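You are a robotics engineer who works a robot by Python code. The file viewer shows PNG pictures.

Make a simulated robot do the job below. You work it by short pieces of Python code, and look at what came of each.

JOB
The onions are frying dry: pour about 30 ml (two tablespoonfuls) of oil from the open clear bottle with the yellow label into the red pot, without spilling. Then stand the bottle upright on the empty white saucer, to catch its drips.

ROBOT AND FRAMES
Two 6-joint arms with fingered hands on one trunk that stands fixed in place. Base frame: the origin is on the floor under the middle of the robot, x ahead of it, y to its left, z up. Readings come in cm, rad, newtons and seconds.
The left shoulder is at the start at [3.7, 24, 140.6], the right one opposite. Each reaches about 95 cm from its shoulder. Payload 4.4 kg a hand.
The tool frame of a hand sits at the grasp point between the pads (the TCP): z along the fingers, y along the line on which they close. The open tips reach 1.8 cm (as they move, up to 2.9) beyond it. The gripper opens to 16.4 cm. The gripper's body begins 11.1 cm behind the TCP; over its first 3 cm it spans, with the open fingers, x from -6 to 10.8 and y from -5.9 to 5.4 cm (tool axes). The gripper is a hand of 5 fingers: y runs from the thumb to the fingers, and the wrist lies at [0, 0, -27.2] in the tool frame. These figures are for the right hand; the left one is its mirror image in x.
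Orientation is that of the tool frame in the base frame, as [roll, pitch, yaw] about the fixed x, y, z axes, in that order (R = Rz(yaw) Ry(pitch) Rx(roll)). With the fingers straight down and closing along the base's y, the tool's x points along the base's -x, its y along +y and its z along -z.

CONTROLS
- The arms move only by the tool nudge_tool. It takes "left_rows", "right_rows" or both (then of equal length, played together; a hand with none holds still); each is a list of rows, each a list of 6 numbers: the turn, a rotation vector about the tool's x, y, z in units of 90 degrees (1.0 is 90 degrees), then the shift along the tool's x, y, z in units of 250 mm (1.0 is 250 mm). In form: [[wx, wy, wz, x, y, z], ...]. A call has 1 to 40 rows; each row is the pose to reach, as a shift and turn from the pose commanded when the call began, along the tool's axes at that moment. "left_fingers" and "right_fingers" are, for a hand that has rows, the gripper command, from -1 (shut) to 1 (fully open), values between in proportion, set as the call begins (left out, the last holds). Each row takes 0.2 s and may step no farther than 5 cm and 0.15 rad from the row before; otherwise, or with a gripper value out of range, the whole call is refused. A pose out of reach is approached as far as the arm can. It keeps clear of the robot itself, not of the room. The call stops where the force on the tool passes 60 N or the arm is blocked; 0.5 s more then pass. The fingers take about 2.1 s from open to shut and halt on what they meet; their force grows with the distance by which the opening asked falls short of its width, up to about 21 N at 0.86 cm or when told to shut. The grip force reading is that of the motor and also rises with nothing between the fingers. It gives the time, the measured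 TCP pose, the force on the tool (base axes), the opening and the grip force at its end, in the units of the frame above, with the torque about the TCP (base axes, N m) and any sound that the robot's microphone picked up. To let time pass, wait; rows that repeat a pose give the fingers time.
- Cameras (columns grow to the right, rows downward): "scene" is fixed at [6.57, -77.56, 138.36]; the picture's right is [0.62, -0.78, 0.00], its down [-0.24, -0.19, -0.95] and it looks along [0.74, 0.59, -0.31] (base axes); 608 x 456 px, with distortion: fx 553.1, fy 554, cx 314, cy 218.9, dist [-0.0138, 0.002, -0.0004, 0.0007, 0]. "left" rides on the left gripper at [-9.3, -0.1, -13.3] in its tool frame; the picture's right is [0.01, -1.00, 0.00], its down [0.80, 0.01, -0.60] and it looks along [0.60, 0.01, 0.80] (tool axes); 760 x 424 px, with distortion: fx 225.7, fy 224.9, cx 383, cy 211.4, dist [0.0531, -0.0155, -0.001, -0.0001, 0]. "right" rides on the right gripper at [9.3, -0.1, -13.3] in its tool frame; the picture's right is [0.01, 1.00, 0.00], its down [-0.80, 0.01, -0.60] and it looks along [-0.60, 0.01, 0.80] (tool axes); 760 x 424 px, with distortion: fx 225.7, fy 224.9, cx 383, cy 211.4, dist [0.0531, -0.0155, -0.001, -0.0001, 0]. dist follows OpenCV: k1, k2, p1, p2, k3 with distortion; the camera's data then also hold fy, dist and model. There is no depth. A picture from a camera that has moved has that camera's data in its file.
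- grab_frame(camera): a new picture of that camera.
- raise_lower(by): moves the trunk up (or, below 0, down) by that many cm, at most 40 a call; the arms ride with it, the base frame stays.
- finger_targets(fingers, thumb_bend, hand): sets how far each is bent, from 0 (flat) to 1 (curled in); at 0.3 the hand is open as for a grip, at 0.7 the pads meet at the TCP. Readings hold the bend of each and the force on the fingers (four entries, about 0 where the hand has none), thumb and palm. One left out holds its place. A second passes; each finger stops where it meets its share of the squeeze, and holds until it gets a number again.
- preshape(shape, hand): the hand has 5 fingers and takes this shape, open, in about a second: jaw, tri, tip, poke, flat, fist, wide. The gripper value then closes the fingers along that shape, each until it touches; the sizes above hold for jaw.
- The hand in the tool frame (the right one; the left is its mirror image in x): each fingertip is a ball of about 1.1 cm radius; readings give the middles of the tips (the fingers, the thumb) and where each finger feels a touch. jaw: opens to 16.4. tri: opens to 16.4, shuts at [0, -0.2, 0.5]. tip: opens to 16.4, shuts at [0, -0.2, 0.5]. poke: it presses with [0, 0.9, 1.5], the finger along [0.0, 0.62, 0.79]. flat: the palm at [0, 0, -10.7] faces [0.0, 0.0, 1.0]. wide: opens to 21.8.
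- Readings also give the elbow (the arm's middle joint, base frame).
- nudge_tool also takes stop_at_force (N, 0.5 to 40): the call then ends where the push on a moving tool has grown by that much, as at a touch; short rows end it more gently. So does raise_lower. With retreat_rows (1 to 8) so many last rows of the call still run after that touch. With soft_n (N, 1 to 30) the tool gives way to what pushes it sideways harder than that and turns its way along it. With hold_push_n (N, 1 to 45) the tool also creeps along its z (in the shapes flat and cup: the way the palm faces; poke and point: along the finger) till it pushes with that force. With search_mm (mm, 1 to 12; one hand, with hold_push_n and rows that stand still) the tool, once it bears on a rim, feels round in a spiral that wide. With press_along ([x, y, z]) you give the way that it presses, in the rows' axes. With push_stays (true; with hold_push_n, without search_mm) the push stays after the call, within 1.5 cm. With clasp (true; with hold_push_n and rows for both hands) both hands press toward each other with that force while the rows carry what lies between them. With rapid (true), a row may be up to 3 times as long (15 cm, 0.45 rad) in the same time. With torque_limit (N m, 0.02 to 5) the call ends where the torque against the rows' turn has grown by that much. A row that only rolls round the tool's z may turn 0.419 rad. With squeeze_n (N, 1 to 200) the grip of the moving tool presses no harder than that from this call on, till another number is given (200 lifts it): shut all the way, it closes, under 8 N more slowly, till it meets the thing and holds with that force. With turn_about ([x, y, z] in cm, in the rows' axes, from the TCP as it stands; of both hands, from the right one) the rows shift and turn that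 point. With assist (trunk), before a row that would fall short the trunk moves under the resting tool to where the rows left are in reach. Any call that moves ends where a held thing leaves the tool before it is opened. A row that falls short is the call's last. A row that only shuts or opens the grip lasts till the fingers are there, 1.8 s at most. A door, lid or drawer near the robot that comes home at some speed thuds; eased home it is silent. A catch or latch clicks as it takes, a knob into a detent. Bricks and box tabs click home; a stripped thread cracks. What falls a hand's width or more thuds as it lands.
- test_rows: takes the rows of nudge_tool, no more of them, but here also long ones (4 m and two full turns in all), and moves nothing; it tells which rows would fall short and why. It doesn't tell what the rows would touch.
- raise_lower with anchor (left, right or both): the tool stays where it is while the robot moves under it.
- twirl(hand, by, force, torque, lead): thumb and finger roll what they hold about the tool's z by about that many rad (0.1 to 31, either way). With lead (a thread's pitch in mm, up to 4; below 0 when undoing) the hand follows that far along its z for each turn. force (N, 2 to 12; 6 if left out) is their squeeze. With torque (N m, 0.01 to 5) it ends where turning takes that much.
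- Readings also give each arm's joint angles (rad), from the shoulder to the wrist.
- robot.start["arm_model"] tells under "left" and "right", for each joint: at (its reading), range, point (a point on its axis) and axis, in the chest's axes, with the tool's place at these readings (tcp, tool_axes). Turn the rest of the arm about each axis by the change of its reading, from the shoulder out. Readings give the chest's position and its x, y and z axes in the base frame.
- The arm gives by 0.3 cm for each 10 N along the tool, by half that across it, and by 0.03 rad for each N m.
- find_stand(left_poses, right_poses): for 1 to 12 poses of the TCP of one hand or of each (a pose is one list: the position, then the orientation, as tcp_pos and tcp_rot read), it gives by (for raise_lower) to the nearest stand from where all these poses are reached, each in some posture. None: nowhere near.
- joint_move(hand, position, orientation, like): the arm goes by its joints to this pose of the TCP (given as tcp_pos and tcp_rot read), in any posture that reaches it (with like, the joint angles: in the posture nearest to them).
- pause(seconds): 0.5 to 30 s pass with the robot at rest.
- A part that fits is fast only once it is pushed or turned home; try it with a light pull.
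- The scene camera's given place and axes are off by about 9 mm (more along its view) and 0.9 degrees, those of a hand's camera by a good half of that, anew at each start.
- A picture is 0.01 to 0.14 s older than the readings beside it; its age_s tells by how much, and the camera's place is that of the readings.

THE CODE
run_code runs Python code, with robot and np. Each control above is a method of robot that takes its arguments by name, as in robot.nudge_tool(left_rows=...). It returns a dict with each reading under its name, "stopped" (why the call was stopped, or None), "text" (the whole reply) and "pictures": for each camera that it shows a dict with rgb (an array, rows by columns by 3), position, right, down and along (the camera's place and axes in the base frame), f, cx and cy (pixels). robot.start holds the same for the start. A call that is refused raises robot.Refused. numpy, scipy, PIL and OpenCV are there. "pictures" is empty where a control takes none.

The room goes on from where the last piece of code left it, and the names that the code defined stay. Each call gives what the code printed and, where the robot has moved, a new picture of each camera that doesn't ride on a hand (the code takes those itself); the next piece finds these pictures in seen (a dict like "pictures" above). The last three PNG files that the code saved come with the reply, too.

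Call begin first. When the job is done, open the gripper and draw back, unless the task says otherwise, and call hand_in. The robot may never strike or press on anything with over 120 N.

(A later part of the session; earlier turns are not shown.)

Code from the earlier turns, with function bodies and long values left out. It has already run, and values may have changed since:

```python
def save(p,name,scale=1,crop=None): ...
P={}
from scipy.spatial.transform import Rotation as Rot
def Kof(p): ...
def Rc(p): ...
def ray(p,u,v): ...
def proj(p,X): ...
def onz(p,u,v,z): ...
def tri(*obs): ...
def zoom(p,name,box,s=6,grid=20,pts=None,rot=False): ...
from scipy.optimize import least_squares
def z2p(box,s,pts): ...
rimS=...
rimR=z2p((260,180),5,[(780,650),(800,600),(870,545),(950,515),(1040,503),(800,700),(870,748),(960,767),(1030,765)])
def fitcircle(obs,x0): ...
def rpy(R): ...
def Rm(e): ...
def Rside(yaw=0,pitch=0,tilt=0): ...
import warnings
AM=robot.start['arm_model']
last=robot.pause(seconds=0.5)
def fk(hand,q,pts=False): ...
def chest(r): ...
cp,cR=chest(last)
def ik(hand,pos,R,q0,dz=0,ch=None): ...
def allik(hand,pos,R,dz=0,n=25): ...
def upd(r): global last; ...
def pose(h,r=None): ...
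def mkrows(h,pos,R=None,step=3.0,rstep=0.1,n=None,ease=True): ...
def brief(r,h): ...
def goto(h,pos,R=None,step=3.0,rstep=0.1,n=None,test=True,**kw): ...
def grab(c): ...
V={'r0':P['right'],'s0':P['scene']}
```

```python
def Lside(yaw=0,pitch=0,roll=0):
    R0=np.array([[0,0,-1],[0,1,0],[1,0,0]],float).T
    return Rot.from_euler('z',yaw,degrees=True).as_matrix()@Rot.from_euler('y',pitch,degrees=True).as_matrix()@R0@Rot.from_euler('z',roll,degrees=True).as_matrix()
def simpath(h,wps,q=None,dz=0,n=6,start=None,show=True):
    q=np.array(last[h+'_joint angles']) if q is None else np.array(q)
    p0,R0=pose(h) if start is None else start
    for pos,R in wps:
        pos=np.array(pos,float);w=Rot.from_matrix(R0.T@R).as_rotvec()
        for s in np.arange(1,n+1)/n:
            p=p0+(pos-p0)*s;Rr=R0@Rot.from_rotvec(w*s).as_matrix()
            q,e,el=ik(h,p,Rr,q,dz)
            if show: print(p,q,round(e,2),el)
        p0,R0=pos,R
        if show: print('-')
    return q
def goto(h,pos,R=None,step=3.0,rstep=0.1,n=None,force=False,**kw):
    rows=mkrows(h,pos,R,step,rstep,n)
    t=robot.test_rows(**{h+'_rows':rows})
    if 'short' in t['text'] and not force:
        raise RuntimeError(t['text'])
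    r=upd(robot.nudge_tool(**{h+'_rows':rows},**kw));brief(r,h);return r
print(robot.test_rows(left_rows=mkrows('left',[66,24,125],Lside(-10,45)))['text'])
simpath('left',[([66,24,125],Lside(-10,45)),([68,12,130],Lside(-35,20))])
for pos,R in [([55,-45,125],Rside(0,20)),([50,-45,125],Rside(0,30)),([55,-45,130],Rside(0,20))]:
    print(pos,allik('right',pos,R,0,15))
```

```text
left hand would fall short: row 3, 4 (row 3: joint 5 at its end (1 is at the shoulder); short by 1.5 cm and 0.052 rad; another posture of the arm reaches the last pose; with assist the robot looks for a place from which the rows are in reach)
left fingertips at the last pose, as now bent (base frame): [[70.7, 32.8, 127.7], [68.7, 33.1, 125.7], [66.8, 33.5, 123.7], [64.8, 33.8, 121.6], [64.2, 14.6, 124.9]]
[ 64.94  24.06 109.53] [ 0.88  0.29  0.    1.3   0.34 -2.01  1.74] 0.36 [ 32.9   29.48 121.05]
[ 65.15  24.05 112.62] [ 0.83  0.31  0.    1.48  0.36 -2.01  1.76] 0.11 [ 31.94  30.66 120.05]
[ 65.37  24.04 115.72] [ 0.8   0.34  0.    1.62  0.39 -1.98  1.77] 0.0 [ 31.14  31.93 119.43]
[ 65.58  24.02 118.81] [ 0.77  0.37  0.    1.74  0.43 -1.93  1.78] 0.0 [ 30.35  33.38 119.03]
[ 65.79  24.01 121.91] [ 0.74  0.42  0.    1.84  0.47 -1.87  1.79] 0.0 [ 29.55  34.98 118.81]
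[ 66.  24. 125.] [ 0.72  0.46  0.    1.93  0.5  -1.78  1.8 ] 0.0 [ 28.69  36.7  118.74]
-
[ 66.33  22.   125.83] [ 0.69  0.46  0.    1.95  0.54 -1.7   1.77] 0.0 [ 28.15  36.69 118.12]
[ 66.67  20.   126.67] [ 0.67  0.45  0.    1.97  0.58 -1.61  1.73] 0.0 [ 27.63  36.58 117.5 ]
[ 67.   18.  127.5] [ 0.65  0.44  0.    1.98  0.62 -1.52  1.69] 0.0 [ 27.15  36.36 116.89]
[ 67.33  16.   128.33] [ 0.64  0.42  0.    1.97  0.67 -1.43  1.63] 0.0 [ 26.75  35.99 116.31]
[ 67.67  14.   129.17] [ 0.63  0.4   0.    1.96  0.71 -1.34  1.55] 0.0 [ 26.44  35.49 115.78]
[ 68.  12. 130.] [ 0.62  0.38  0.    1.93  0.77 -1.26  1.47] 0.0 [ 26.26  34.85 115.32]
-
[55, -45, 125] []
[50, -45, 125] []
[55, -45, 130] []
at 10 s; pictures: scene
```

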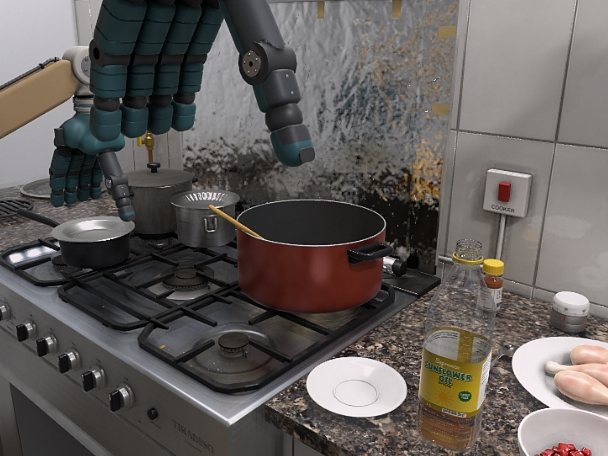

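```python
goto('left',[69,24,112],Lside(0,70))
goto('left',[70,24,126],Lside(-10,45))
goto('left',[72,14,130],Lside(-40,20))
V['l2']=grab('left');save(V['l2'],'a.png',2)
for pos,R in [([62,-45,130],Rside(0,20)),([60,-50,125],Rside(0,30)),([62,-50,128],Rside(0,35)),([55,-52,112],Rside(0,15)),([52,-54,106],Rside(0,10))]:
    for dz in [0,-20]: print(pos,dz,allik('right',pos,R,dz,12))
```

```text
left t 12.6 stop None pos [68.78, 24.11, 112.08] rot [-3.14, 0.347, -3.141] q [0.84, 0.291, 0.0, 1.445, 0.291, -1.899, 1.78] F [0.0, 0.8, 0.5] w 16.39
left t 14.7 stop None pos [69.89, 23.94, 126.15] rot [-3.138, 0.789, 2.968] q [0.792, 0.461, 0.0, 1.808, 0.501, -1.735, 1.772] F [-0.3, -1.0, -0.9] w 16.39
left t 17.1 stop None pos [72.04, 14.04, 129.93] rot [-3.136, 1.221, 2.448] q [0.684, 0.483, 0.0, 1.735, 0.99, -1.168, 1.311] F [-0.4, 0.0, 0.4] w 16.39
[62, -45, 130] 0 [(array([ 0.11,  1.39,  0.  ,  2.07, -2.46,  0.74, -0.74]), array([  7.18, -58.78, 133.87])), (array([ 0.11,  1.39,  0.  ,  2.07,  0.68, -0.74,  2.41]), array([  7.17, -58.78, 133.89])), (array([-0.56,  2.45,  0.  ,  2.03, -0.48, -0.55, -1.86]), array([ 13.97, -47.86, 163.01]))]
[62, -45, 130] -20 [(array([ 0.07,  2.24,  0.  ,  1.9 , -1.8 ,  0.34, -0.61]), array([  4.46, -51.7 , 142.08])), (array([ 0.07,  2.24,  0.  ,  1.9 ,  1.34, -0.34,  2.53]), array([  4.46, -51.72, 142.06])), (array([ 0.55,  1.61,  0.  ,  1.93,  1.18, -0.98,  2.21]), array([ 10.57, -58.5 , 124.33]))]
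[60, -50, 125] 0 [(array([-0.01,  1.54,  0.  ,  1.96, -2.18,  0.64, -0.89]), array([  5.05, -59.48, 138.58])), (array([-0.01,  1.54,  0.  ,  1.96,  0.96, -0.64,  2.25]), array([  5.05, -59.48, 138.59])), (array([-0.57,  2.31,  0.  ,  1.92, -0.48, -0.28, -1.98]), array([ 11.8 , -51.24, 160.19]))]
[60, -50, 125] -20 [(array([ 0.25,  1.93,  0.  ,  1.82, -1.57,  0.73, -1.1 ]), array([  5.11, -57.  , 133.01])), (array([ 0.25,  1.93,  0.  ,  1.82,  1.58, -0.73,  2.04]), array([  5.11, -57.  , 133.01]))]
[62, -50, 128] 0 [(array([ 0.23,  1.42,  0.  ,  1.87, -2.02,  0.93, -1.11]), array([  9.13, -58.74, 135.66])), (array([ 0.23,  1.42,  0.  ,  1.87,  1.12, -0.93,  2.03]), array([  9.12, -58.74, 135.67])), (array([-0.53,  2.43,  0.  ,  1.82, -0.55, -0.09, -1.79]), array([ 13.19, -48.46, 162.81]))]
[62, -50, 128] -20 [(array([ 0.78,  1.43,  0.  ,  1.67, -1.86,  1.4 , -1.26]), array([ 16.4 , -57.03, 121.65])), (array([ 0.78,  1.43,  0.  ,  1.67,  1.28, -1.4 ,  1.88]), array([ 16.38, -57.03, 121.66])), (array([-0.12,  2.42,  0.  ,  1.61, -0.71,  0.47, -1.59]), array([  7.1 , -47.64, 145.91]))]
[55, -52, 112] 0 [(array([-0.32,  1.15,  0.  ,  1.91, -0.02, -0.24,  2.73]), array([ -3.1 , -56.28, 125.68]))]
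[55, -52, 112] -20 []
[52, -54, 106] 0 [(array([-0.37,  0.96,  0.  ,  1.76, -1.68, -0.09, -2.08]), array([ -6.03, -52.91, 120.61])), (array([-0.37,  0.96,  0.  ,  1.76,  1.46,  0.09,  1.06]), array([ -6.03, -52.9 , 120.6 ]))]
[52, -54, 106] -20 []
at 17 s; pictures: scene, a.png
```

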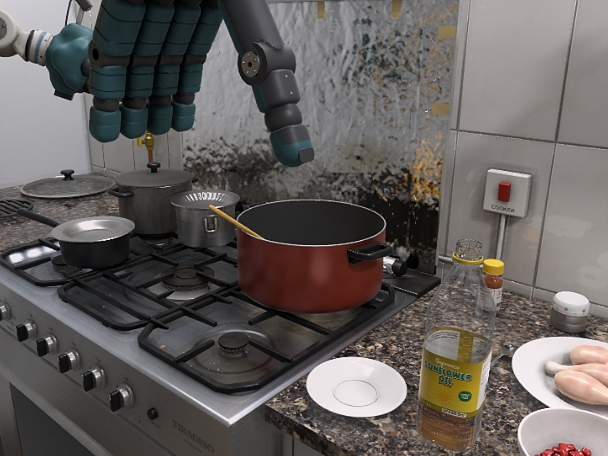

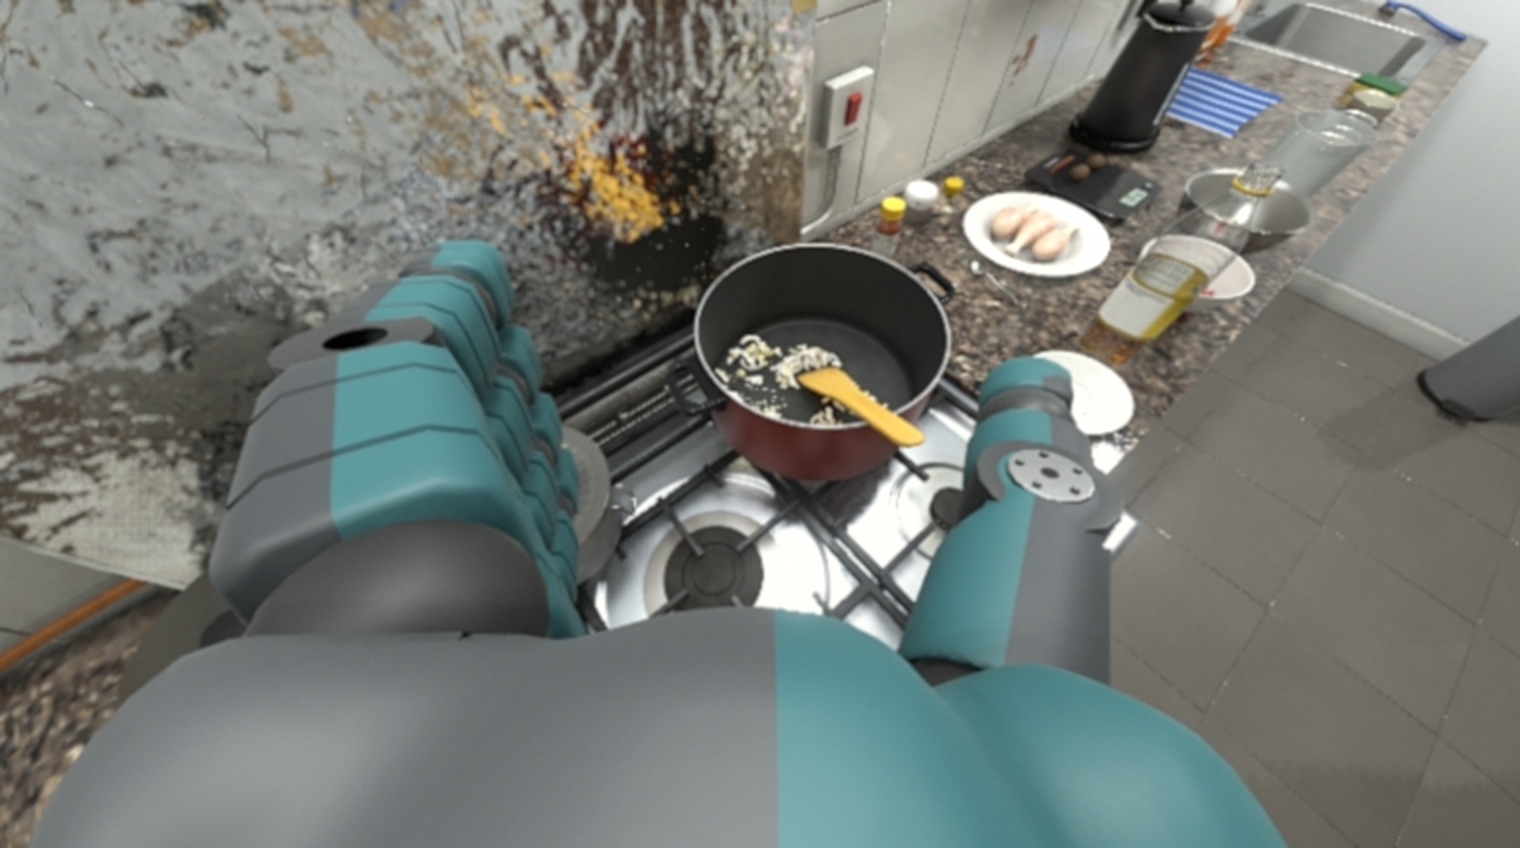

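```python
def simjoint(h,q0,q1,dz=0,n=10):
    cp,cR=chest(last);cp=cp+[0,0,dz]
    for s in np.linspace(0,1,n+1):
        q=np.array(q0)*(1-s)+np.array(q1)*s;p,R,Ps=fk(h,q,True)
        print(round(s,1),cR@p+cp,'z',(cR@R)[:,2],'el',cR@Ps[3]+cp)
q1,e,el=ik('right',np.array([60,-42,135.]),Rside(0,25),[0.11,1.39,0,2.07,0.68,-0.74,2.41]);print(q1,e,el)
simjoint('right',last['right_joint angles'],q1)
zoom(V['l2'],'a.png',(330,70,660,240),4)
```

```text
[ 0.23  1.54  0.    2.15  0.89 -0.9   2.45] 1.036761126618558e-11 [  8.19 -59.16 139.89]
0.0 [ 38.36 -40.53 131.71] z [ 0.01  0.   -1.  ] el [  6.99 -44.49 168.47]
0.1 [ 39.69 -42.83 130.75] z [ 0.08 -0.03 -1.  ] el [  6.2  -47.2  166.47]
0.2 [ 41.38 -44.66 129.89] z [ 0.17 -0.06 -0.98] el [  5.58 -49.7  164.19]
0.3 [ 43.41 -45.99 129.2 ] z [ 0.26 -0.08 -0.96] el [  5.15 -51.96 161.65]
0.4 [ 45.72 -46.8  128.78] z [ 0.36 -0.1  -0.93] el [  4.93 -53.95 158.89]
0.5 [ 48.22 -47.1  128.69] z [ 0.46 -0.1  -0.88] el [  4.93 -55.64 155.95]
0.6 [ 50.82 -46.89 129.  ] z [ 0.57 -0.09 -0.82] el [  5.15 -57.03 152.86]
0.7 [ 53.41 -46.22 129.77] z [ 0.67 -0.08 -0.74] el [  5.6  -58.08 149.66]
0.8 [ 55.88 -45.14 131.02] z [ 0.76 -0.05 -0.65] el [  6.26 -58.8  146.41]
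0.9 [ 58.11 -43.7  132.77] z [ 0.84 -0.03 -0.54] el [  7.13 -59.16 143.14]
1.0 [ 60. -42. 135.] z [ 0.91 -0.   -0.42] el [  8.19 -59.16 139.89]
at 17 s; pictures: a.png
```

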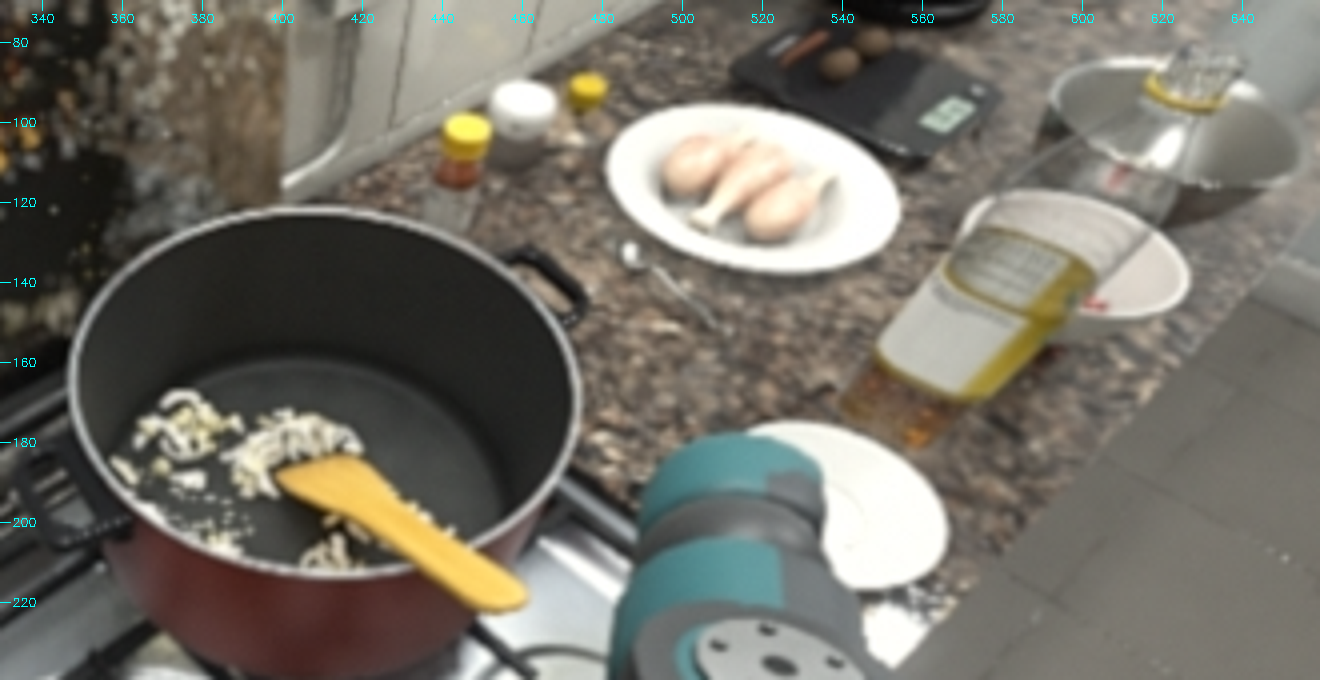

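```python
r=upd(robot.joint_move(hand='right',position=[60,-42,135],orientation=rpy(Rside(0,25)),like=list(q1)));brief(r,'right')
V['r2']=grab('right');save(V['r2'],'a.png',2)
goto('right',[66,-52,134],Rside(0,35))
V['r3']=grab('right');save(V['r3'],'b.png',2)
```

```text
right t 22.4 stop None pos [60.41, -42.03, 134.74] rot [-3.138, -1.131, -0.003] q [0.227, 1.571, 0.0, 2.162, 0.888, -0.892, 2.475] F [-0.5, 0.5, 0.0] w 16.38
right t 24.8 stop None pos [65.56, -52.05, 134.22] rot [3.138, -0.961, 0.007] q [0.471, 1.367, 0.0, 1.716, 1.189, -1.11, 1.873] F [0.5, 0.5, 0.7] w 16.38
at 25 s; pictures: scene, a.png, b.png
```

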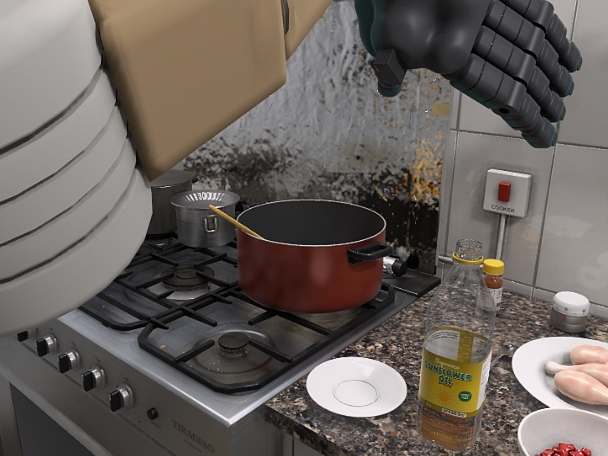

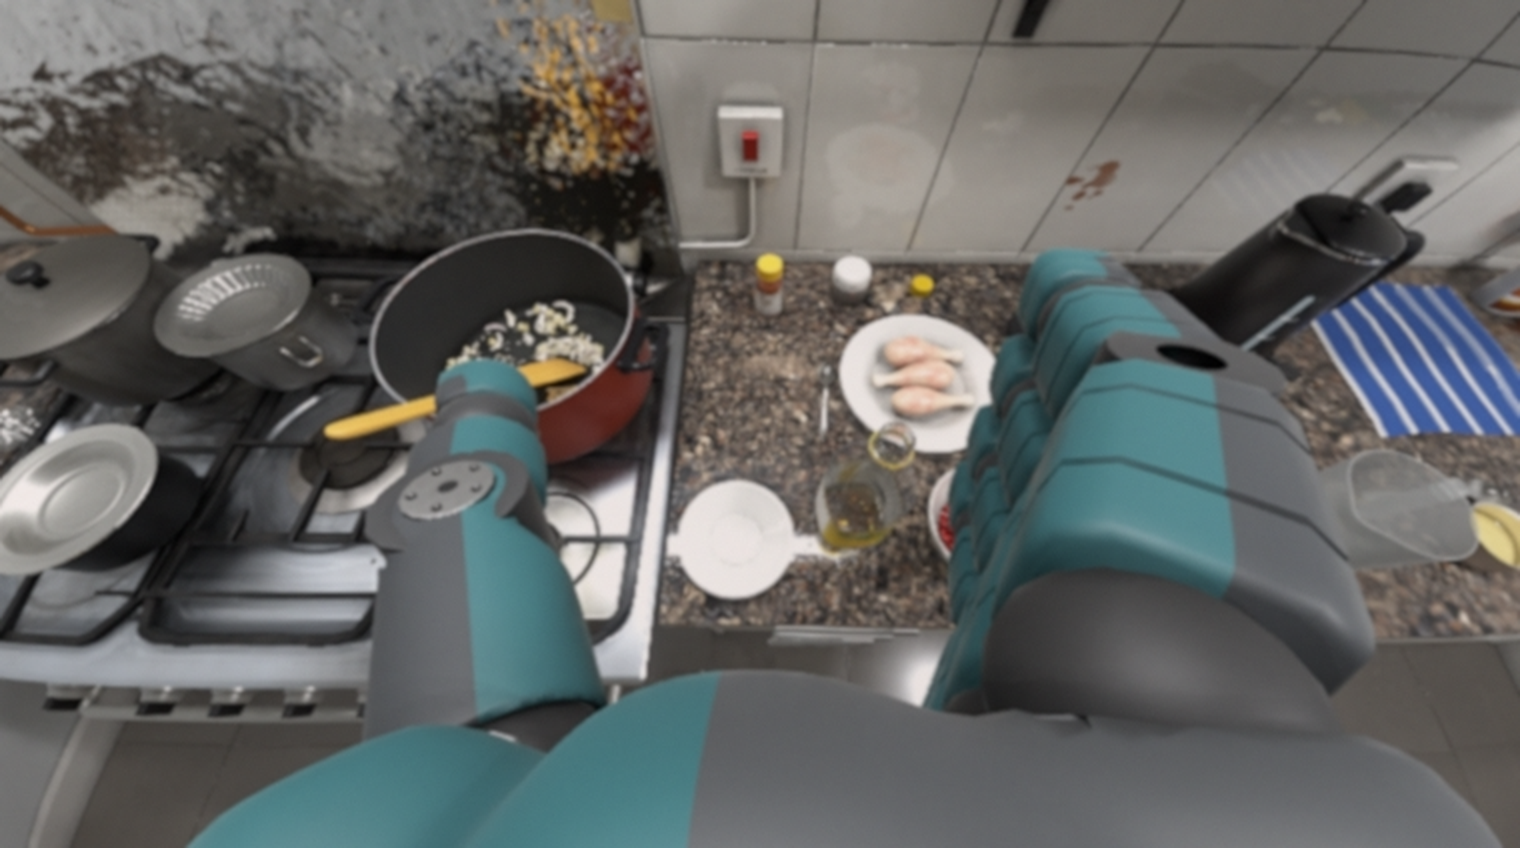

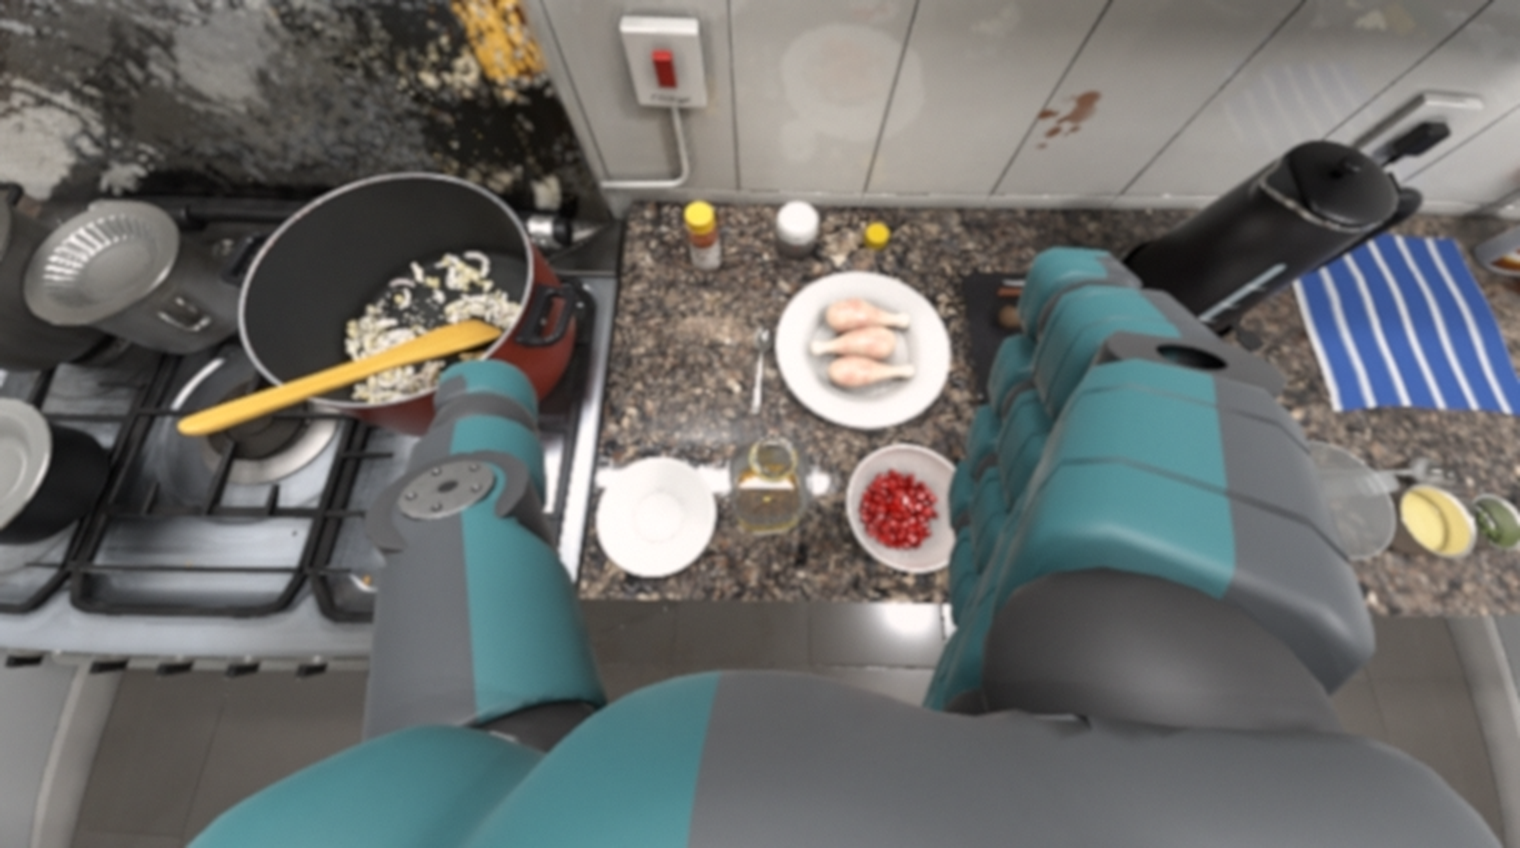

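```python
zoom(V['r2'],'a.png',(320,110,500,310),5)
zoom(V['r3'],'b.png',(285,90,495,310),5)
zoom(V['r1'],'c.png',(260,165,430,320),6)
```

```text
at 25 s; pictures: a.png, b.png, c.png
```

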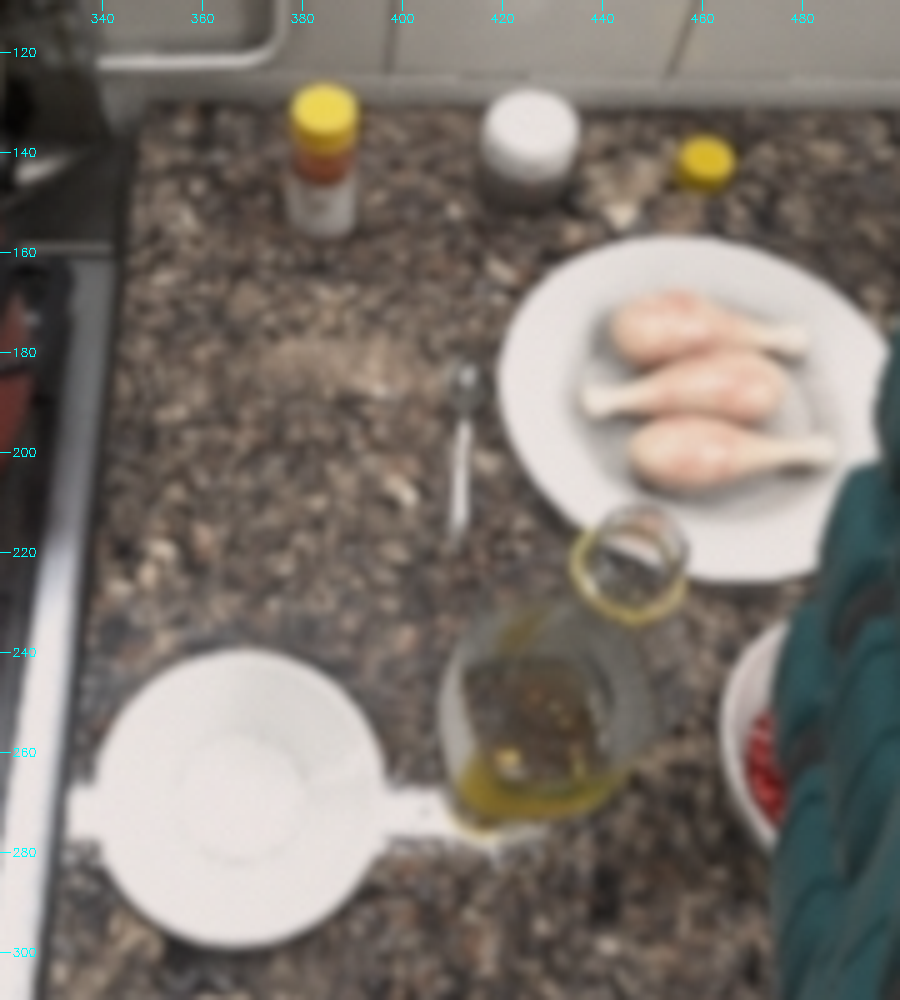

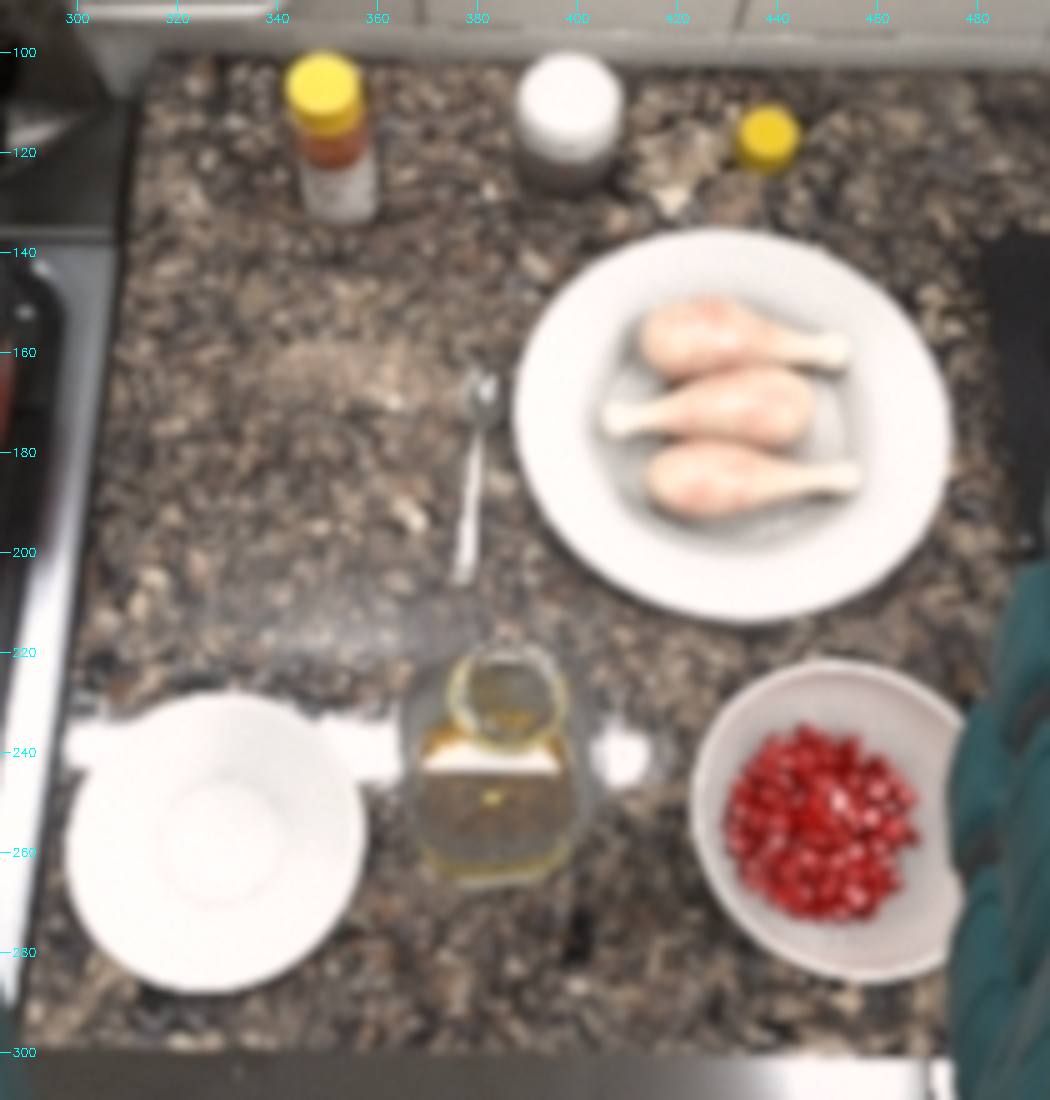

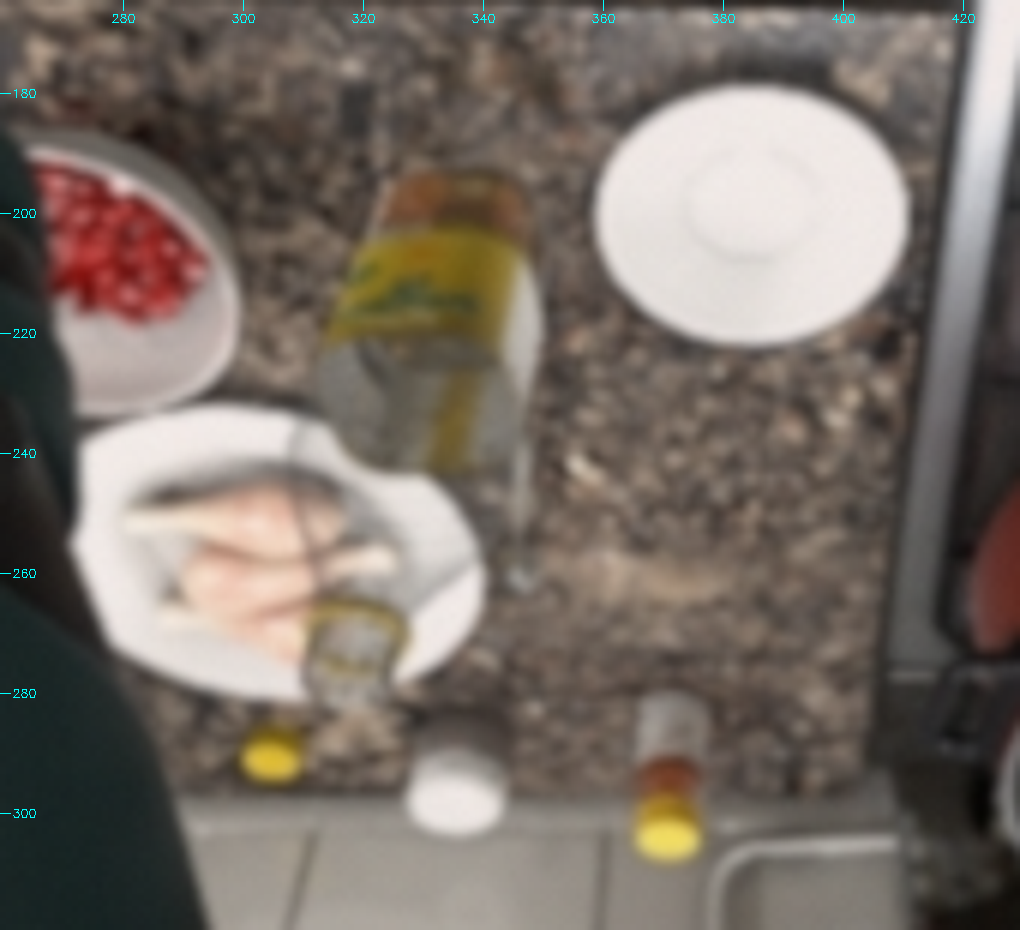

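```python
def Z(box,s,x,y): return (box[0]+x/s-.5,box[1]+y/s-.5)
zr0=lambda x,y:Z((260,180),5,x,y); zr1=lambda x,y:Z((260,165),6,x,y); zr2=lambda x,y:Z((320,110),5,x,y); zr3=lambda x,y:Z((285,90),5,x,y)
zl2=lambda x,y:Z((330,70),4,x,y); zs=lambda x,y:Z((400,226),5,x,y); h2=lambda x,y:Z((0,0),2,x,y)
F={'spice':{'s0':zs(468,187),'r0':zr0(520,690),'r1':zr1(668,838),'r2':zr2(325,109),'r3':zr3(324,83),'l2':zl2(467,129)},
'jar':{'s0':h2(1143,598),'r0':zr0(354,659),'r1':zr1(456,803),'r2':zr2(531,127),'r3':zr3(570,94),'l2':zl2(524,100)},
'cap':{'r1':zr1(273,761),'r2':zr2(706,158),'r3':zr3(769,132),'l2':zl2(588,87)},
'ring':{'s0':zs(339,160),'r0':zr0(255,581),'r1':zr1(358,638),'r2':zr2(630,566),'r3':zr3(508,695),'l2':zl2(1186,88)},
'switch':{'s0':h2(1008,383),'l2':h2(853,108),'r2':h2(750,146),'r3':h2(664,69)},
'well':{'s0':h2(711,786),'r0':zr0(579,203),'r1':zr1(752,203),'r2':zr2(241,797),'r3':zr3(220,843)},
'spat':{'s0':Z((200,180),5,52,131),'l2':zl2(520,603),'r2':h2(329,431),'r3':h2(183,426)},
'dark':{'r0':zr0(266,132),'r1':zr1(357,110),'r2':zr2(606,895),'r3':zr3(577,938)},
'fleck':{'r1':zr1(582,468),'r2':zr2(401,490),'r3':zr3(411,514)},
'burner':{'s0':h2(466,680),'r0':zr0(990,195),'r1':h2(940,392)},
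}
C={'pot':{'s0':rimS,'r0':rimR,'l2':[zl2(*a) for a in [(73,380),(110,285),(200,225),(310,209),(430,230),(530,295),(577,400),(540,495),(350,572),(230,558),(120,485)]],
   'r3':[h2(*a) for a in [(241,310),(270,240),(340,188),(410,175),(480,192),(528,250),(521,315),(340,404),(265,372)]],
   'r2':[h2(*a) for a in [(372,340),(400,282),(460,243),(530,231),(600,250),(633,305),(610,360),(390,392)]]},
 'saucer':{'s0':[h2(*a) for a in [(612,768),(640,728),(705,713),(780,734),(814,782),(785,821),(725,833),(650,816)]],
   'r1':[zr1(*a) for a in [(594,215),(752,85),(910,215),(752,346),(640,123),(865,124),(640,306),(864,307)]],
   'r2':[zr2(*a) for a in [(243,649),(237,948),(135,695),(350,695),(135,905),(345,900)]],
   'r3':[zr3(*a) for a in [(230,691),(205,993),(66,850),(366,830),(110,955),(320,945)]]},
 'bowl':{'r3':[zr3(*a) for a in [(692,800),(830,659),(870,982),(735,700),(740,925),(940,695)]],
   'l2':[zl2(*a) for a in [(1030,191),(1190,280),(1130,317),(1130,212)]],
   's0':[h2(*a) for a in [(1036,870),(1060,831),(1130,816),(1200,830)]]}}
def adj(p,d):
    q=dict(p);R=Rc(p);q['position']=np.array(p['position'])+R@d[:3];R2=R@Rot.from_rotvec(d[3:]).as_matrix()
    q['right'],q['down'],q['along']=R2.T;return q
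def cams(x): return {k:adj(V[k],x[{'s':0,'r':6,'l':12}[k[0]]:][:6]) for k in V}
X0=[tri(*[(V[k],*uv) for k,uv in o.items()])[0] for o in F.values()]
c0=[[88,-12,105,14.5],[66,-39,90.5,7.3],[66,-68,95,7]]
def res(x):
    cs=cams(x);out=[]
    for i,o in enumerate(F.values()):
        for k,uv in o.items(): out+=list((proj(cs[k],x[18+3*i:21+3*i])[0]-uv)/0.7)
    b=18+3*len(F)
    for i,o in enumerate(C.values()):
        c=x[b+4*i:b+4*i+4]
        for k,pts in o.items():
            for u,v in pts:
                X=onz(cs[k],u,v,c[2]);d=X[:2]-c[:2];Y=np.r_[c[:2]+d/np.linalg.norm(d)*c[3],c[2]]
                out.append((np.linalg.norm(d)-c[3])/0.25)
    out+=list(x[0:3]/0.7)+list(x[3:6]/0.012)+list(x[6:9]/0.35)+list(x[9:12]/0.007)+list(x[12:15]/0.35)+list(x[15:18]/0.007)
    return np.array(out)
s=least_squares(res,np.r_[np.zeros(18),np.ravel(X0),np.ravel(c0)],loss='soft_l1')
x=s.x;CAL=x[:18].copy();print(np.std(s.fun),x[:18].reshape(3,6)*[1,1,1,57.3,57.3,57.3])
for i,k in enumerate(F):print(k,x[18+3*i:21+3*i])
for i,k in enumerate(C):print(k,x[18+3*len(F)+4*i:][:4])
def cal(p,c): return adj(p,CAL[{'s':0,'r':6,'l':12}[c[0]]:][:6])
print(np.round(s.fun[:90],1))
```

```text
0.6163263788459744 [[ 0.33 -0.72  1.03  0.01  0.24 -1.18]
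 [ 0.08  0.35  0.34  0.2   0.39 -0.14]
 [ 0.24  0.17 -0.09 -0.12  0.38 -0.14]]
spice [106.65 -43.22  98.75]
jar [110.49 -57.11  94.19]
cap [111.43 -69.99  90.28]
ring [ 68.56 -53.07 114.02]
switch [115.83 -40.23 110.69]
well [ 66.65 -39.06  89.4 ]
spat [ 71.52  -2.75 109.82]
dark [ 62.06 -57.57  88.88]
fleck [ 85.69 -48.16  88.41]
burner [ 65.55 -14.19  89.27]
pot [ 90.92 -10.66 104.24  14.95]
saucer [ 66.79 -39.1   90.85   7.5 ]
bowl [ 67.66 -70.01  95.42   7.59]
[ 0.1  0.   0.2 -0.3  0.   0.4 -0.1 -0.2  0.1  0.3 -0.  -0.1 -0.5  0.3
 -0.1 -0.2 -0.2  1.1  0.4 -1.   0.2  0.5 -0.1  0.1 -0.4  0.5 -0.1  0.1
 -0.1  0.5 -0.4 -0.2  0.4 -0.4 -0.5 -2.8 -0.1  0.  -1.1 -0.1 -0.1 -0.2
  0.3  0.3 -0.4 -0.2 -0.1  0.3  0.  -0.3  0.6  0.  -0.3 -0.1 -0.  -0.4
 -0.1  0.4 -0.2  0.3  0.6 -0.4  0.2 -0.6 -0.6 -0.3 -0.1  0.2  0.2  1.2
  0.7  0.  -0.2  0.3 -0.4  0.1  0.8  0.2  0.6  0.1  0.2  0.   0.3  0.1
 -0.   0.  -2.2 -0.8  1.5  0.9]
at 25 s; pictures: none, as the robot has not moved
```

```python
S=cal(V['s0'],'s')
top=[zs(*a) for a in [(114,602),(135,555),(175,517),(230,503),(300,508),(360,530),(420,558),(452,590),(455,630),(425,667),(385,686),(320,682),(250,667),(180,642),(135,620)]]
def sq(c,a,r,th,n=200):
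    t=np.linspace(0,2*np.pi,n,endpoint=False)+1e-3
    pts=np.c_[np.sign(np.cos(t))*(a-r)+r*np.cos(t),np.sign(np.sin(t))*(a-r)+r*np.sin(t)]
    return pts@Rot.from_euler('z',th).as_matrix()[:2,:2].T+c
def sd(Q,c,a,r,th):
    q=np.abs((Q-c)@Rot.from_euler('z',th).as_matrix()[:2,:2])-(a-r)
    return np.linalg.norm(np.maximum(q,0),axis=1)+np.minimum(q.max(1),0)-r
def f(x):
    Q=np.array([onz(S,u,v,x[5])[:2] for u,v in top])
    return np.r_[sd(Q,x[:2],x[2],x[3],x[4]),(x[:2]-[68.56,-53.07])*1]
s=least_squares(f,[68.5,-53,3.8,2,0.1,103]);print(s.x,np.degrees(s.x[4]),s.fun)
def onaxis(p,u,v,c):
    o,d=ray(p,u,v);t=((np.array(c)-o[:2])@d[:2])/(d[:2]@d[:2]);return o+t*d
bc=s.x[:2];th=s.x[4];a=s.x[2]
print('mouth',onaxis(S,*zs(345,88),bc),onaxis(S,*zs(279,85),bc),onaxis(S,*zs(411,92),bc))
for xy in [(272,190),(215,280),(165,365),(135,440),(122,530),(408,215),(445,300),(475,390),(478,470),(468,560)]: 
    X=onaxis(S,*zs(*xy),bc);print(xy,X,np.linalg.norm(X[:2]-bc).round(2))
fc=bc-a*np.array([np.cos(th),np.sin(th)])
for nm,xy in [('label top',(235,663)),('label bottom',(215,932)),('oil?',(210,975)),('base',(200,1100))]: print(nm,onaxis(S,*zs(*xy),fc))
ims=[grab('scene') for i in range(6)]
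av=dict(ims[0]);av['rgb']=np.mean([i['rgb'] for i in ims],0).astype(np.uint8)
zoom(av,'a.png',(400,380,510,456),10,grid=10)
```

```text
[ 68.53 -53.     4.07   3.04   0.05 102.12] 2.635478122728411 [ 0.18 -0.18 -0.09  0.04  0.25  0.07 -0.15 -0.21  0.03  0.05  0.12 -0.14
 -0.02 -0.02  0.08 -0.03  0.07]
mouth [ 68.53 -52.99 115.84] [ 67.92 -51.57 115.73] [ 69.05 -54.42 115.94]
(272, 190) [ 67.96 -51.66 112.99] 1.46
(215, 280) [ 67.48 -50.63 110.44] 2.59
(165, 365) [ 67.02 -49.73 107.99] 3.61
(135, 440) [ 66.75 -49.23 105.81] 4.17
(122, 530) [ 66.69 -49.13 103.21] 4.29
(408, 215) [ 69.14 -54.69 112.8 ] 1.79
(445, 300) [ 69.47 -55.74 110.75] 2.89
(475, 390) [ 69.74 -56.67 108.53] 3.86
(478, 470) [ 69.82 -56.98 106.42] 4.18
(468, 560) [ 69.83 -57.03 103.93] 4.23
label top [ 64.57 -53.45 102.04]
label bottom [ 64.66 -53.67  94.27]
oil? [ 64.66 -53.66  92.96]
base [ 64.69 -53.75  89.11]
at 25 s; pictures: a.png
```

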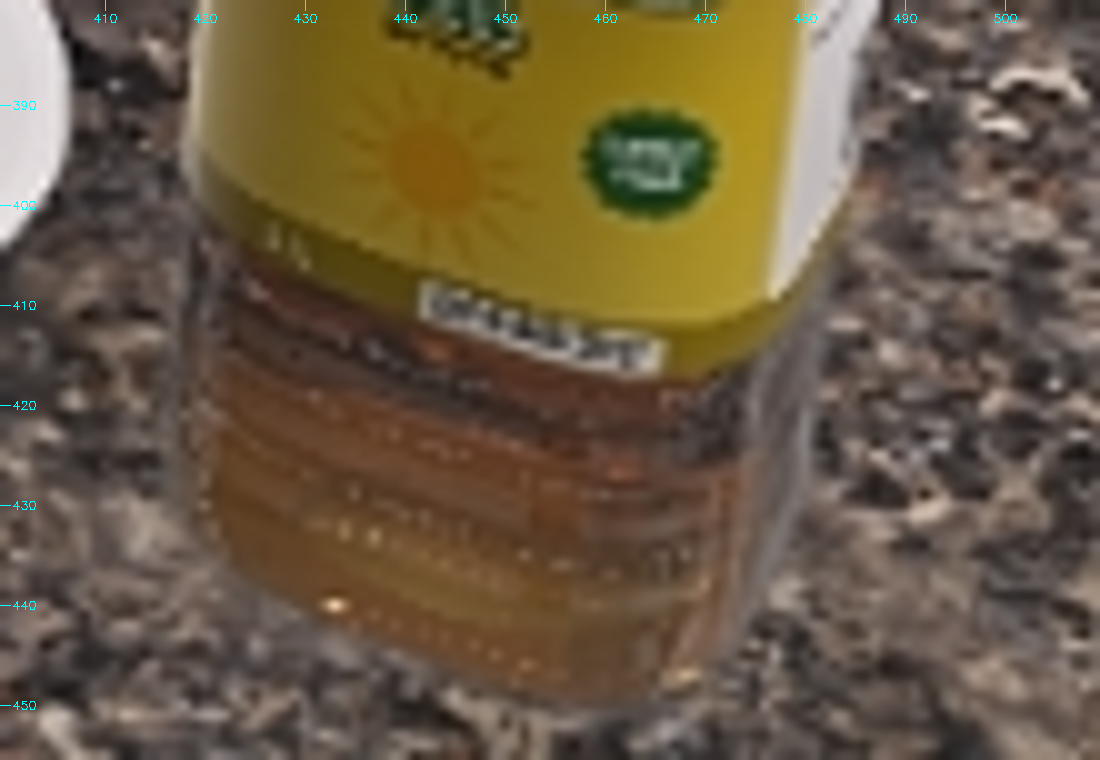

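```python
def Rb(yaw,tilt): # bottle frame: z = its axis, tipped toward the left of the yaw direction
    return Rot.from_euler('z',yaw,degrees=True).as_matrix()@Rot.from_euler('x',-tilt,degrees=True).as_matrix()
for dz,pt in [(-20,8),(-25,5),(-15,10)]:
    print('=====',dz,pt)
    G=Rside(0,pt)
    q=simpath('right',[([66,-52,134],Rside(0,35))],dz=dz,n=1)
    simpath('right',[([69,-53,128],Rb(4,0)@G),([69,-53,101.5],Rb(4,0)@G),([69,-53,112],Rb(4,0)@G),([82,-40,114],Rb(-10,0)@G),([86,-30,114],Rb(-15,60)@G),([86,-27,116],Rb(-15,100)@G),([67,-39,112],Rb(4,0)@G),([67,-39,102],Rb(4,0)@G),([57,-40,104],Rb(4,0)@G)],q=q,dz=dz,n=2)
    simpath('left',[([72,14,130],Lside(-40,20))],dz=dz,n=1)
```

```text
===== -20 8
[ 66. -52. 134.] [ 1.13  1.21  0.    1.37  1.06 -1.62  1.67] 0.0 [ 24.91 -52.55 122.74]
-
[ 67.28 -52.52 131.11] [ 0.76  1.38  0.    1.56  1.25 -1.11  1.76] 0.0 [ 17.14 -56.91 119.93]
[ 69. -53. 128.] [ 0.47  1.42  0.    1.63  1.23 -0.61  1.81] 0.0 [ 12.74 -58.31 117.65]
-
[ 69.   -53.   114.75] [ 0.25  1.28  0.    1.68  1.03 -0.42  1.84] 0.0 [ 10.4  -57.74 110.78]
[ 69.  -53.  101.5] [ 0.16  1.02  0.    1.58  1.06 -0.29  1.53] 0.0 [  9.53 -54.15 101.86]
-
[ 69.   -53.   106.75] [ 0.18  1.12  0.    1.64  1.   -0.34  1.71] 0.0 [  9.77 -55.9  105.29]
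[ 69. -53. 112.] [ 0.22  1.23  0.    1.67  1.01 -0.39  1.81] 0.0 [ 10.15 -57.23 108.91]
-
[ 75.5 -46.5 113. ] [ 0.49  0.87  0.    1.67  0.49 -0.73  1.97] 0.0 [ 19.77 -49.86 101.91]
[ 82. -40. 114.] [ 0.72  0.56  0.    1.54  0.1  -0.87  1.99] 0.0 [ 28.23 -39.7  100.06]
-
[ 84. -35. 114.] [ 0.81  0.36  0.    1.47 -0.23 -0.94  1.55] 0.0 [ 31.2  -32.53  99.64]
[ 86. -30. 114.] [ 0.88  0.18  0.    1.32 -0.59 -0.89  1.2 ] 0.0 [ 32.76 -26.08 100.13]
-
[ 86.  -28.5 115. ] [ 0.89  0.14  0.    1.31 -0.69 -0.87  0.9 ] 0.0 [ 32.84 -24.61 100.15]
[ 86. -27. 116.] [ 0.9   0.11  0.    1.3  -0.77 -0.83  0.6 ] 0.0 [ 32.79 -23.47 100.08]
-
[ 76.5 -33.  114. ] [ 0.66  0.39  0.    1.81 -0.08 -1.12  1.11] 0.0 [ 27.33 -34.91  96.22]
[ 67. -39. 112.] [ 0.28  0.97  0.    2.03  0.48 -0.76  2.15] 0.0 [ 13.13 -52.91 101.57]
-
[ 67. -39. 107.] [ 0.21  0.87  0.    2.    0.42 -0.68  2.08] 0.0 [ 11.62 -50.85  98.  ]
[ 67. -39. 102.] [ 0.15  0.76  0.    1.94  0.38 -0.6   1.99] 0.0 [ 10.15 -48.47  94.88]
-
[ 62.  -39.5 103. ] [ 0.01  0.92  0.    2.1   0.29 -0.58  2.24] 0.0 [  5.45 -52.36  98.18]
[ 57. -40. 104.] [-0.16  1.15  0.    2.23  0.06 -0.55  2.65] 0.0 [  0.96 -56.6  105.01]
-
[ 72.  14. 130.] [ 1.11  0.62  0.    1.58  1.08 -1.38  1.49] 0.0 [ 35.41  37.91 112.29]
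-
===== -25 5
[ 66. -52. 134.] [ 1.31  1.15  0.    1.24  0.96 -1.72  1.59] 0.0 [ 27.44 -50.13 121.19]
-
[ 67.28 -52.52 131.11] [ 0.91  1.35  0.    1.49  1.22 -1.2   1.72] 0.0 [ 19.54 -55.84 116.37]
[ 69. -53. 128.] [ 0.56  1.43  0.    1.6   1.25 -0.64  1.79] 0.0 [ 13.8  -58.07 113.88]
-
[ 69.   -53.   114.75] [ 0.28  1.34  0.    1.69  1.04 -0.4   1.9 ] 0.0 [ 10.57 -58.27 108.27]
[ 69.  -53.  101.5] [ 0.17  1.09  0.    1.63  0.98 -0.27  1.69] 0.0 [  9.51 -55.47  99.28]
-
[ 69.   -53.   106.75] [ 0.2   1.2   0.    1.67  0.96 -0.32  1.83] 0.0 [  9.84 -56.95 102.91]
[ 69. -53. 112.] [ 0.25  1.3   0.    1.69  1.   -0.37  1.9 ] 0.0 [ 10.28 -57.95 106.52]
-
[ 75.5 -46.5 113. ] [ 0.54  0.92  0.    1.69  0.5  -0.74  2.  ] 0.0 [ 20.62 -50.63  98.92]
[ 82. -40. 114.] [ 0.77  0.59  0.    1.55  0.11 -0.89  1.99] 0.0 [ 29.36 -40.2   96.93]
-
[ 84. -35. 114.] [ 0.86  0.4   0.    1.49 -0.17 -0.95  1.53] 0.0 [ 32.27 -33.52  96.58]
[ 86. -30. 114.] [ 0.93  0.23  0.    1.37 -0.47 -0.91  1.12] 0.0 [ 33.85 -27.34  96.94]
-
[ 86.  -28.5 115. ] [ 0.95  0.2   0.    1.36 -0.54 -0.91  0.8 ] 0.0 [ 34.07 -25.97  97.11]
[ 86. -27. 116.] [ 0.96  0.17  0.    1.35 -0.59 -0.89  0.47] 0.0 [ 34.2  -24.83  97.23]
-
[ 76.5 -33.  114. ] [ 0.73  0.47  0.    1.82  0.02 -1.15  1.11] 0.0 [ 28.85 -36.84  93.86]
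[ 67. -39. 112.] [ 0.33  1.05  0.    2.05  0.49 -0.77  2.23] 0.0 [ 14.01 -54.21  99.39]
-
[ 67. -39. 107.] [ 0.25  0.95  0.    2.03  0.41 -0.7   2.18] 0.0 [ 12.55 -52.49  95.62]
[ 67. -39. 102.] [ 0.19  0.84  0.    1.99  0.36 -0.61  2.1 ] 0.0 [ 11.04 -50.31  92.13]
-
[ 62.  -39.5 103. ] [ 0.04  1.03  0.    2.14  0.24 -0.6   2.4 ] 0.0 [  6.25 -54.58  96.59]
[ 57. -40. 104.] [-0.16  1.34  0.    2.27 -0.07 -0.57  2.96] 0.0 [  1.88 -58.82 106.42]
-
[ 72.  14. 130.] [ 1.23  0.63  0.    1.5   1.09 -1.43  1.5 ] 0.0 [ 36.58  37.21 111.41]
-
===== -15 10
[ 66. -52. 134.] [ 0.95  1.26  0.    1.48  1.13 -1.5   1.73] 0.0 [ 22.06 -54.48 125.1 ]
-
[ 67.28 -52.52 131.11] [ 0.62  1.4   0.    1.62  1.25 -1.    1.8 ] 0.0 [ 15.   -57.67 123.61]
[ 69. -53. 128.] [ 0.39  1.39  0.    1.66  1.19 -0.58  1.82] 0.0 [ 11.9  -58.36 120.86]
-
[ 69.   -53.   114.75] [ 0.22  1.2   0.    1.66  1.02 -0.42  1.77] 0.0 [ 10.22 -56.85 112.87]
[ 69.  -53.  101.5] [ 0.15  0.94  0.    1.52  1.16 -0.29  1.34] 0.0 [  9.62 -52.52 104.42]
-
[ 69.   -53.   106.75] [ 0.17  1.04  0.    1.59  1.04 -0.34  1.57] 0.0 [  9.73 -54.49 107.53]
[ 69. -53. 112.] [ 0.2   1.14  0.    1.65  1.01 -0.39  1.72] 0.0 [ 10.02 -56.15 110.99]
-
[ 75.5 -46.5 113. ] [ 0.44  0.82  0.    1.65  0.47 -0.69  1.93] 0.0 [ 18.86 -48.8  104.76]
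[ 82. -40. 114.] [ 0.66  0.52  0.    1.51  0.08 -0.82  1.99] 0.0 [ 26.99 -39.02 103.16]
-
[ 84. -35. 114.] [ 0.76  0.32  0.    1.43 -0.29 -0.89  1.59] 0.0 [ 29.97 -31.64 102.78]
[ 86. -30. 114.] [ 0.84  0.15  0.    1.27 -0.69 -0.84  1.29] 0.0 [ 31.61 -25.15 103.53]
-
[ 86.  -28.5 115. ] [ 0.85  0.1   0.    1.24 -0.83 -0.82  1.03] 0.0 [ 31.64 -23.63 103.53]
[ 86. -27. 116.] [ 0.85  0.07  0.    1.23 -0.94 -0.78  0.75] 0.0 [ 31.51 -22.52 103.43]
-
[ 76.5 -33.  114. ] [ 0.59  0.33  0.    1.78 -0.16 -1.06  1.12] 0.0 [ 25.48 -33.24  98.87]
[ 67. -39. 112.] [ 0.22  0.88  0.    2.    0.46 -0.73  2.07] 0.0 [ 12.05 -51.15 103.56]
-
[ 67. -39. 107.] [ 0.17  0.78  0.    1.95  0.41 -0.65  1.99] 0.0 [ 10.56 -48.84 100.38]
[ 67. -39. 102.] [ 0.12  0.68  0.    1.88  0.4  -0.55  1.88] 0.0 [  9.22 -46.38  97.76]
-
[ 62.  -39.5 103. ] [-0.02  0.8   0.    2.04  0.32 -0.54  2.08] 0.0 [  4.52 -49.75 100.04]
[ 57. -40. 104.] [-0.17  0.97  0.    2.17  0.15 -0.51  2.4 ] 0.0 [ -0.09 -53.57 104.7 ]
-
[ 72.  14. 130.] [ 1.    0.59  0.    1.64  1.05 -1.33  1.47] 0.0 [ 33.91  38.25 113.4 ]
-
at 25 s; pictures: none, as the robot has not moved
```

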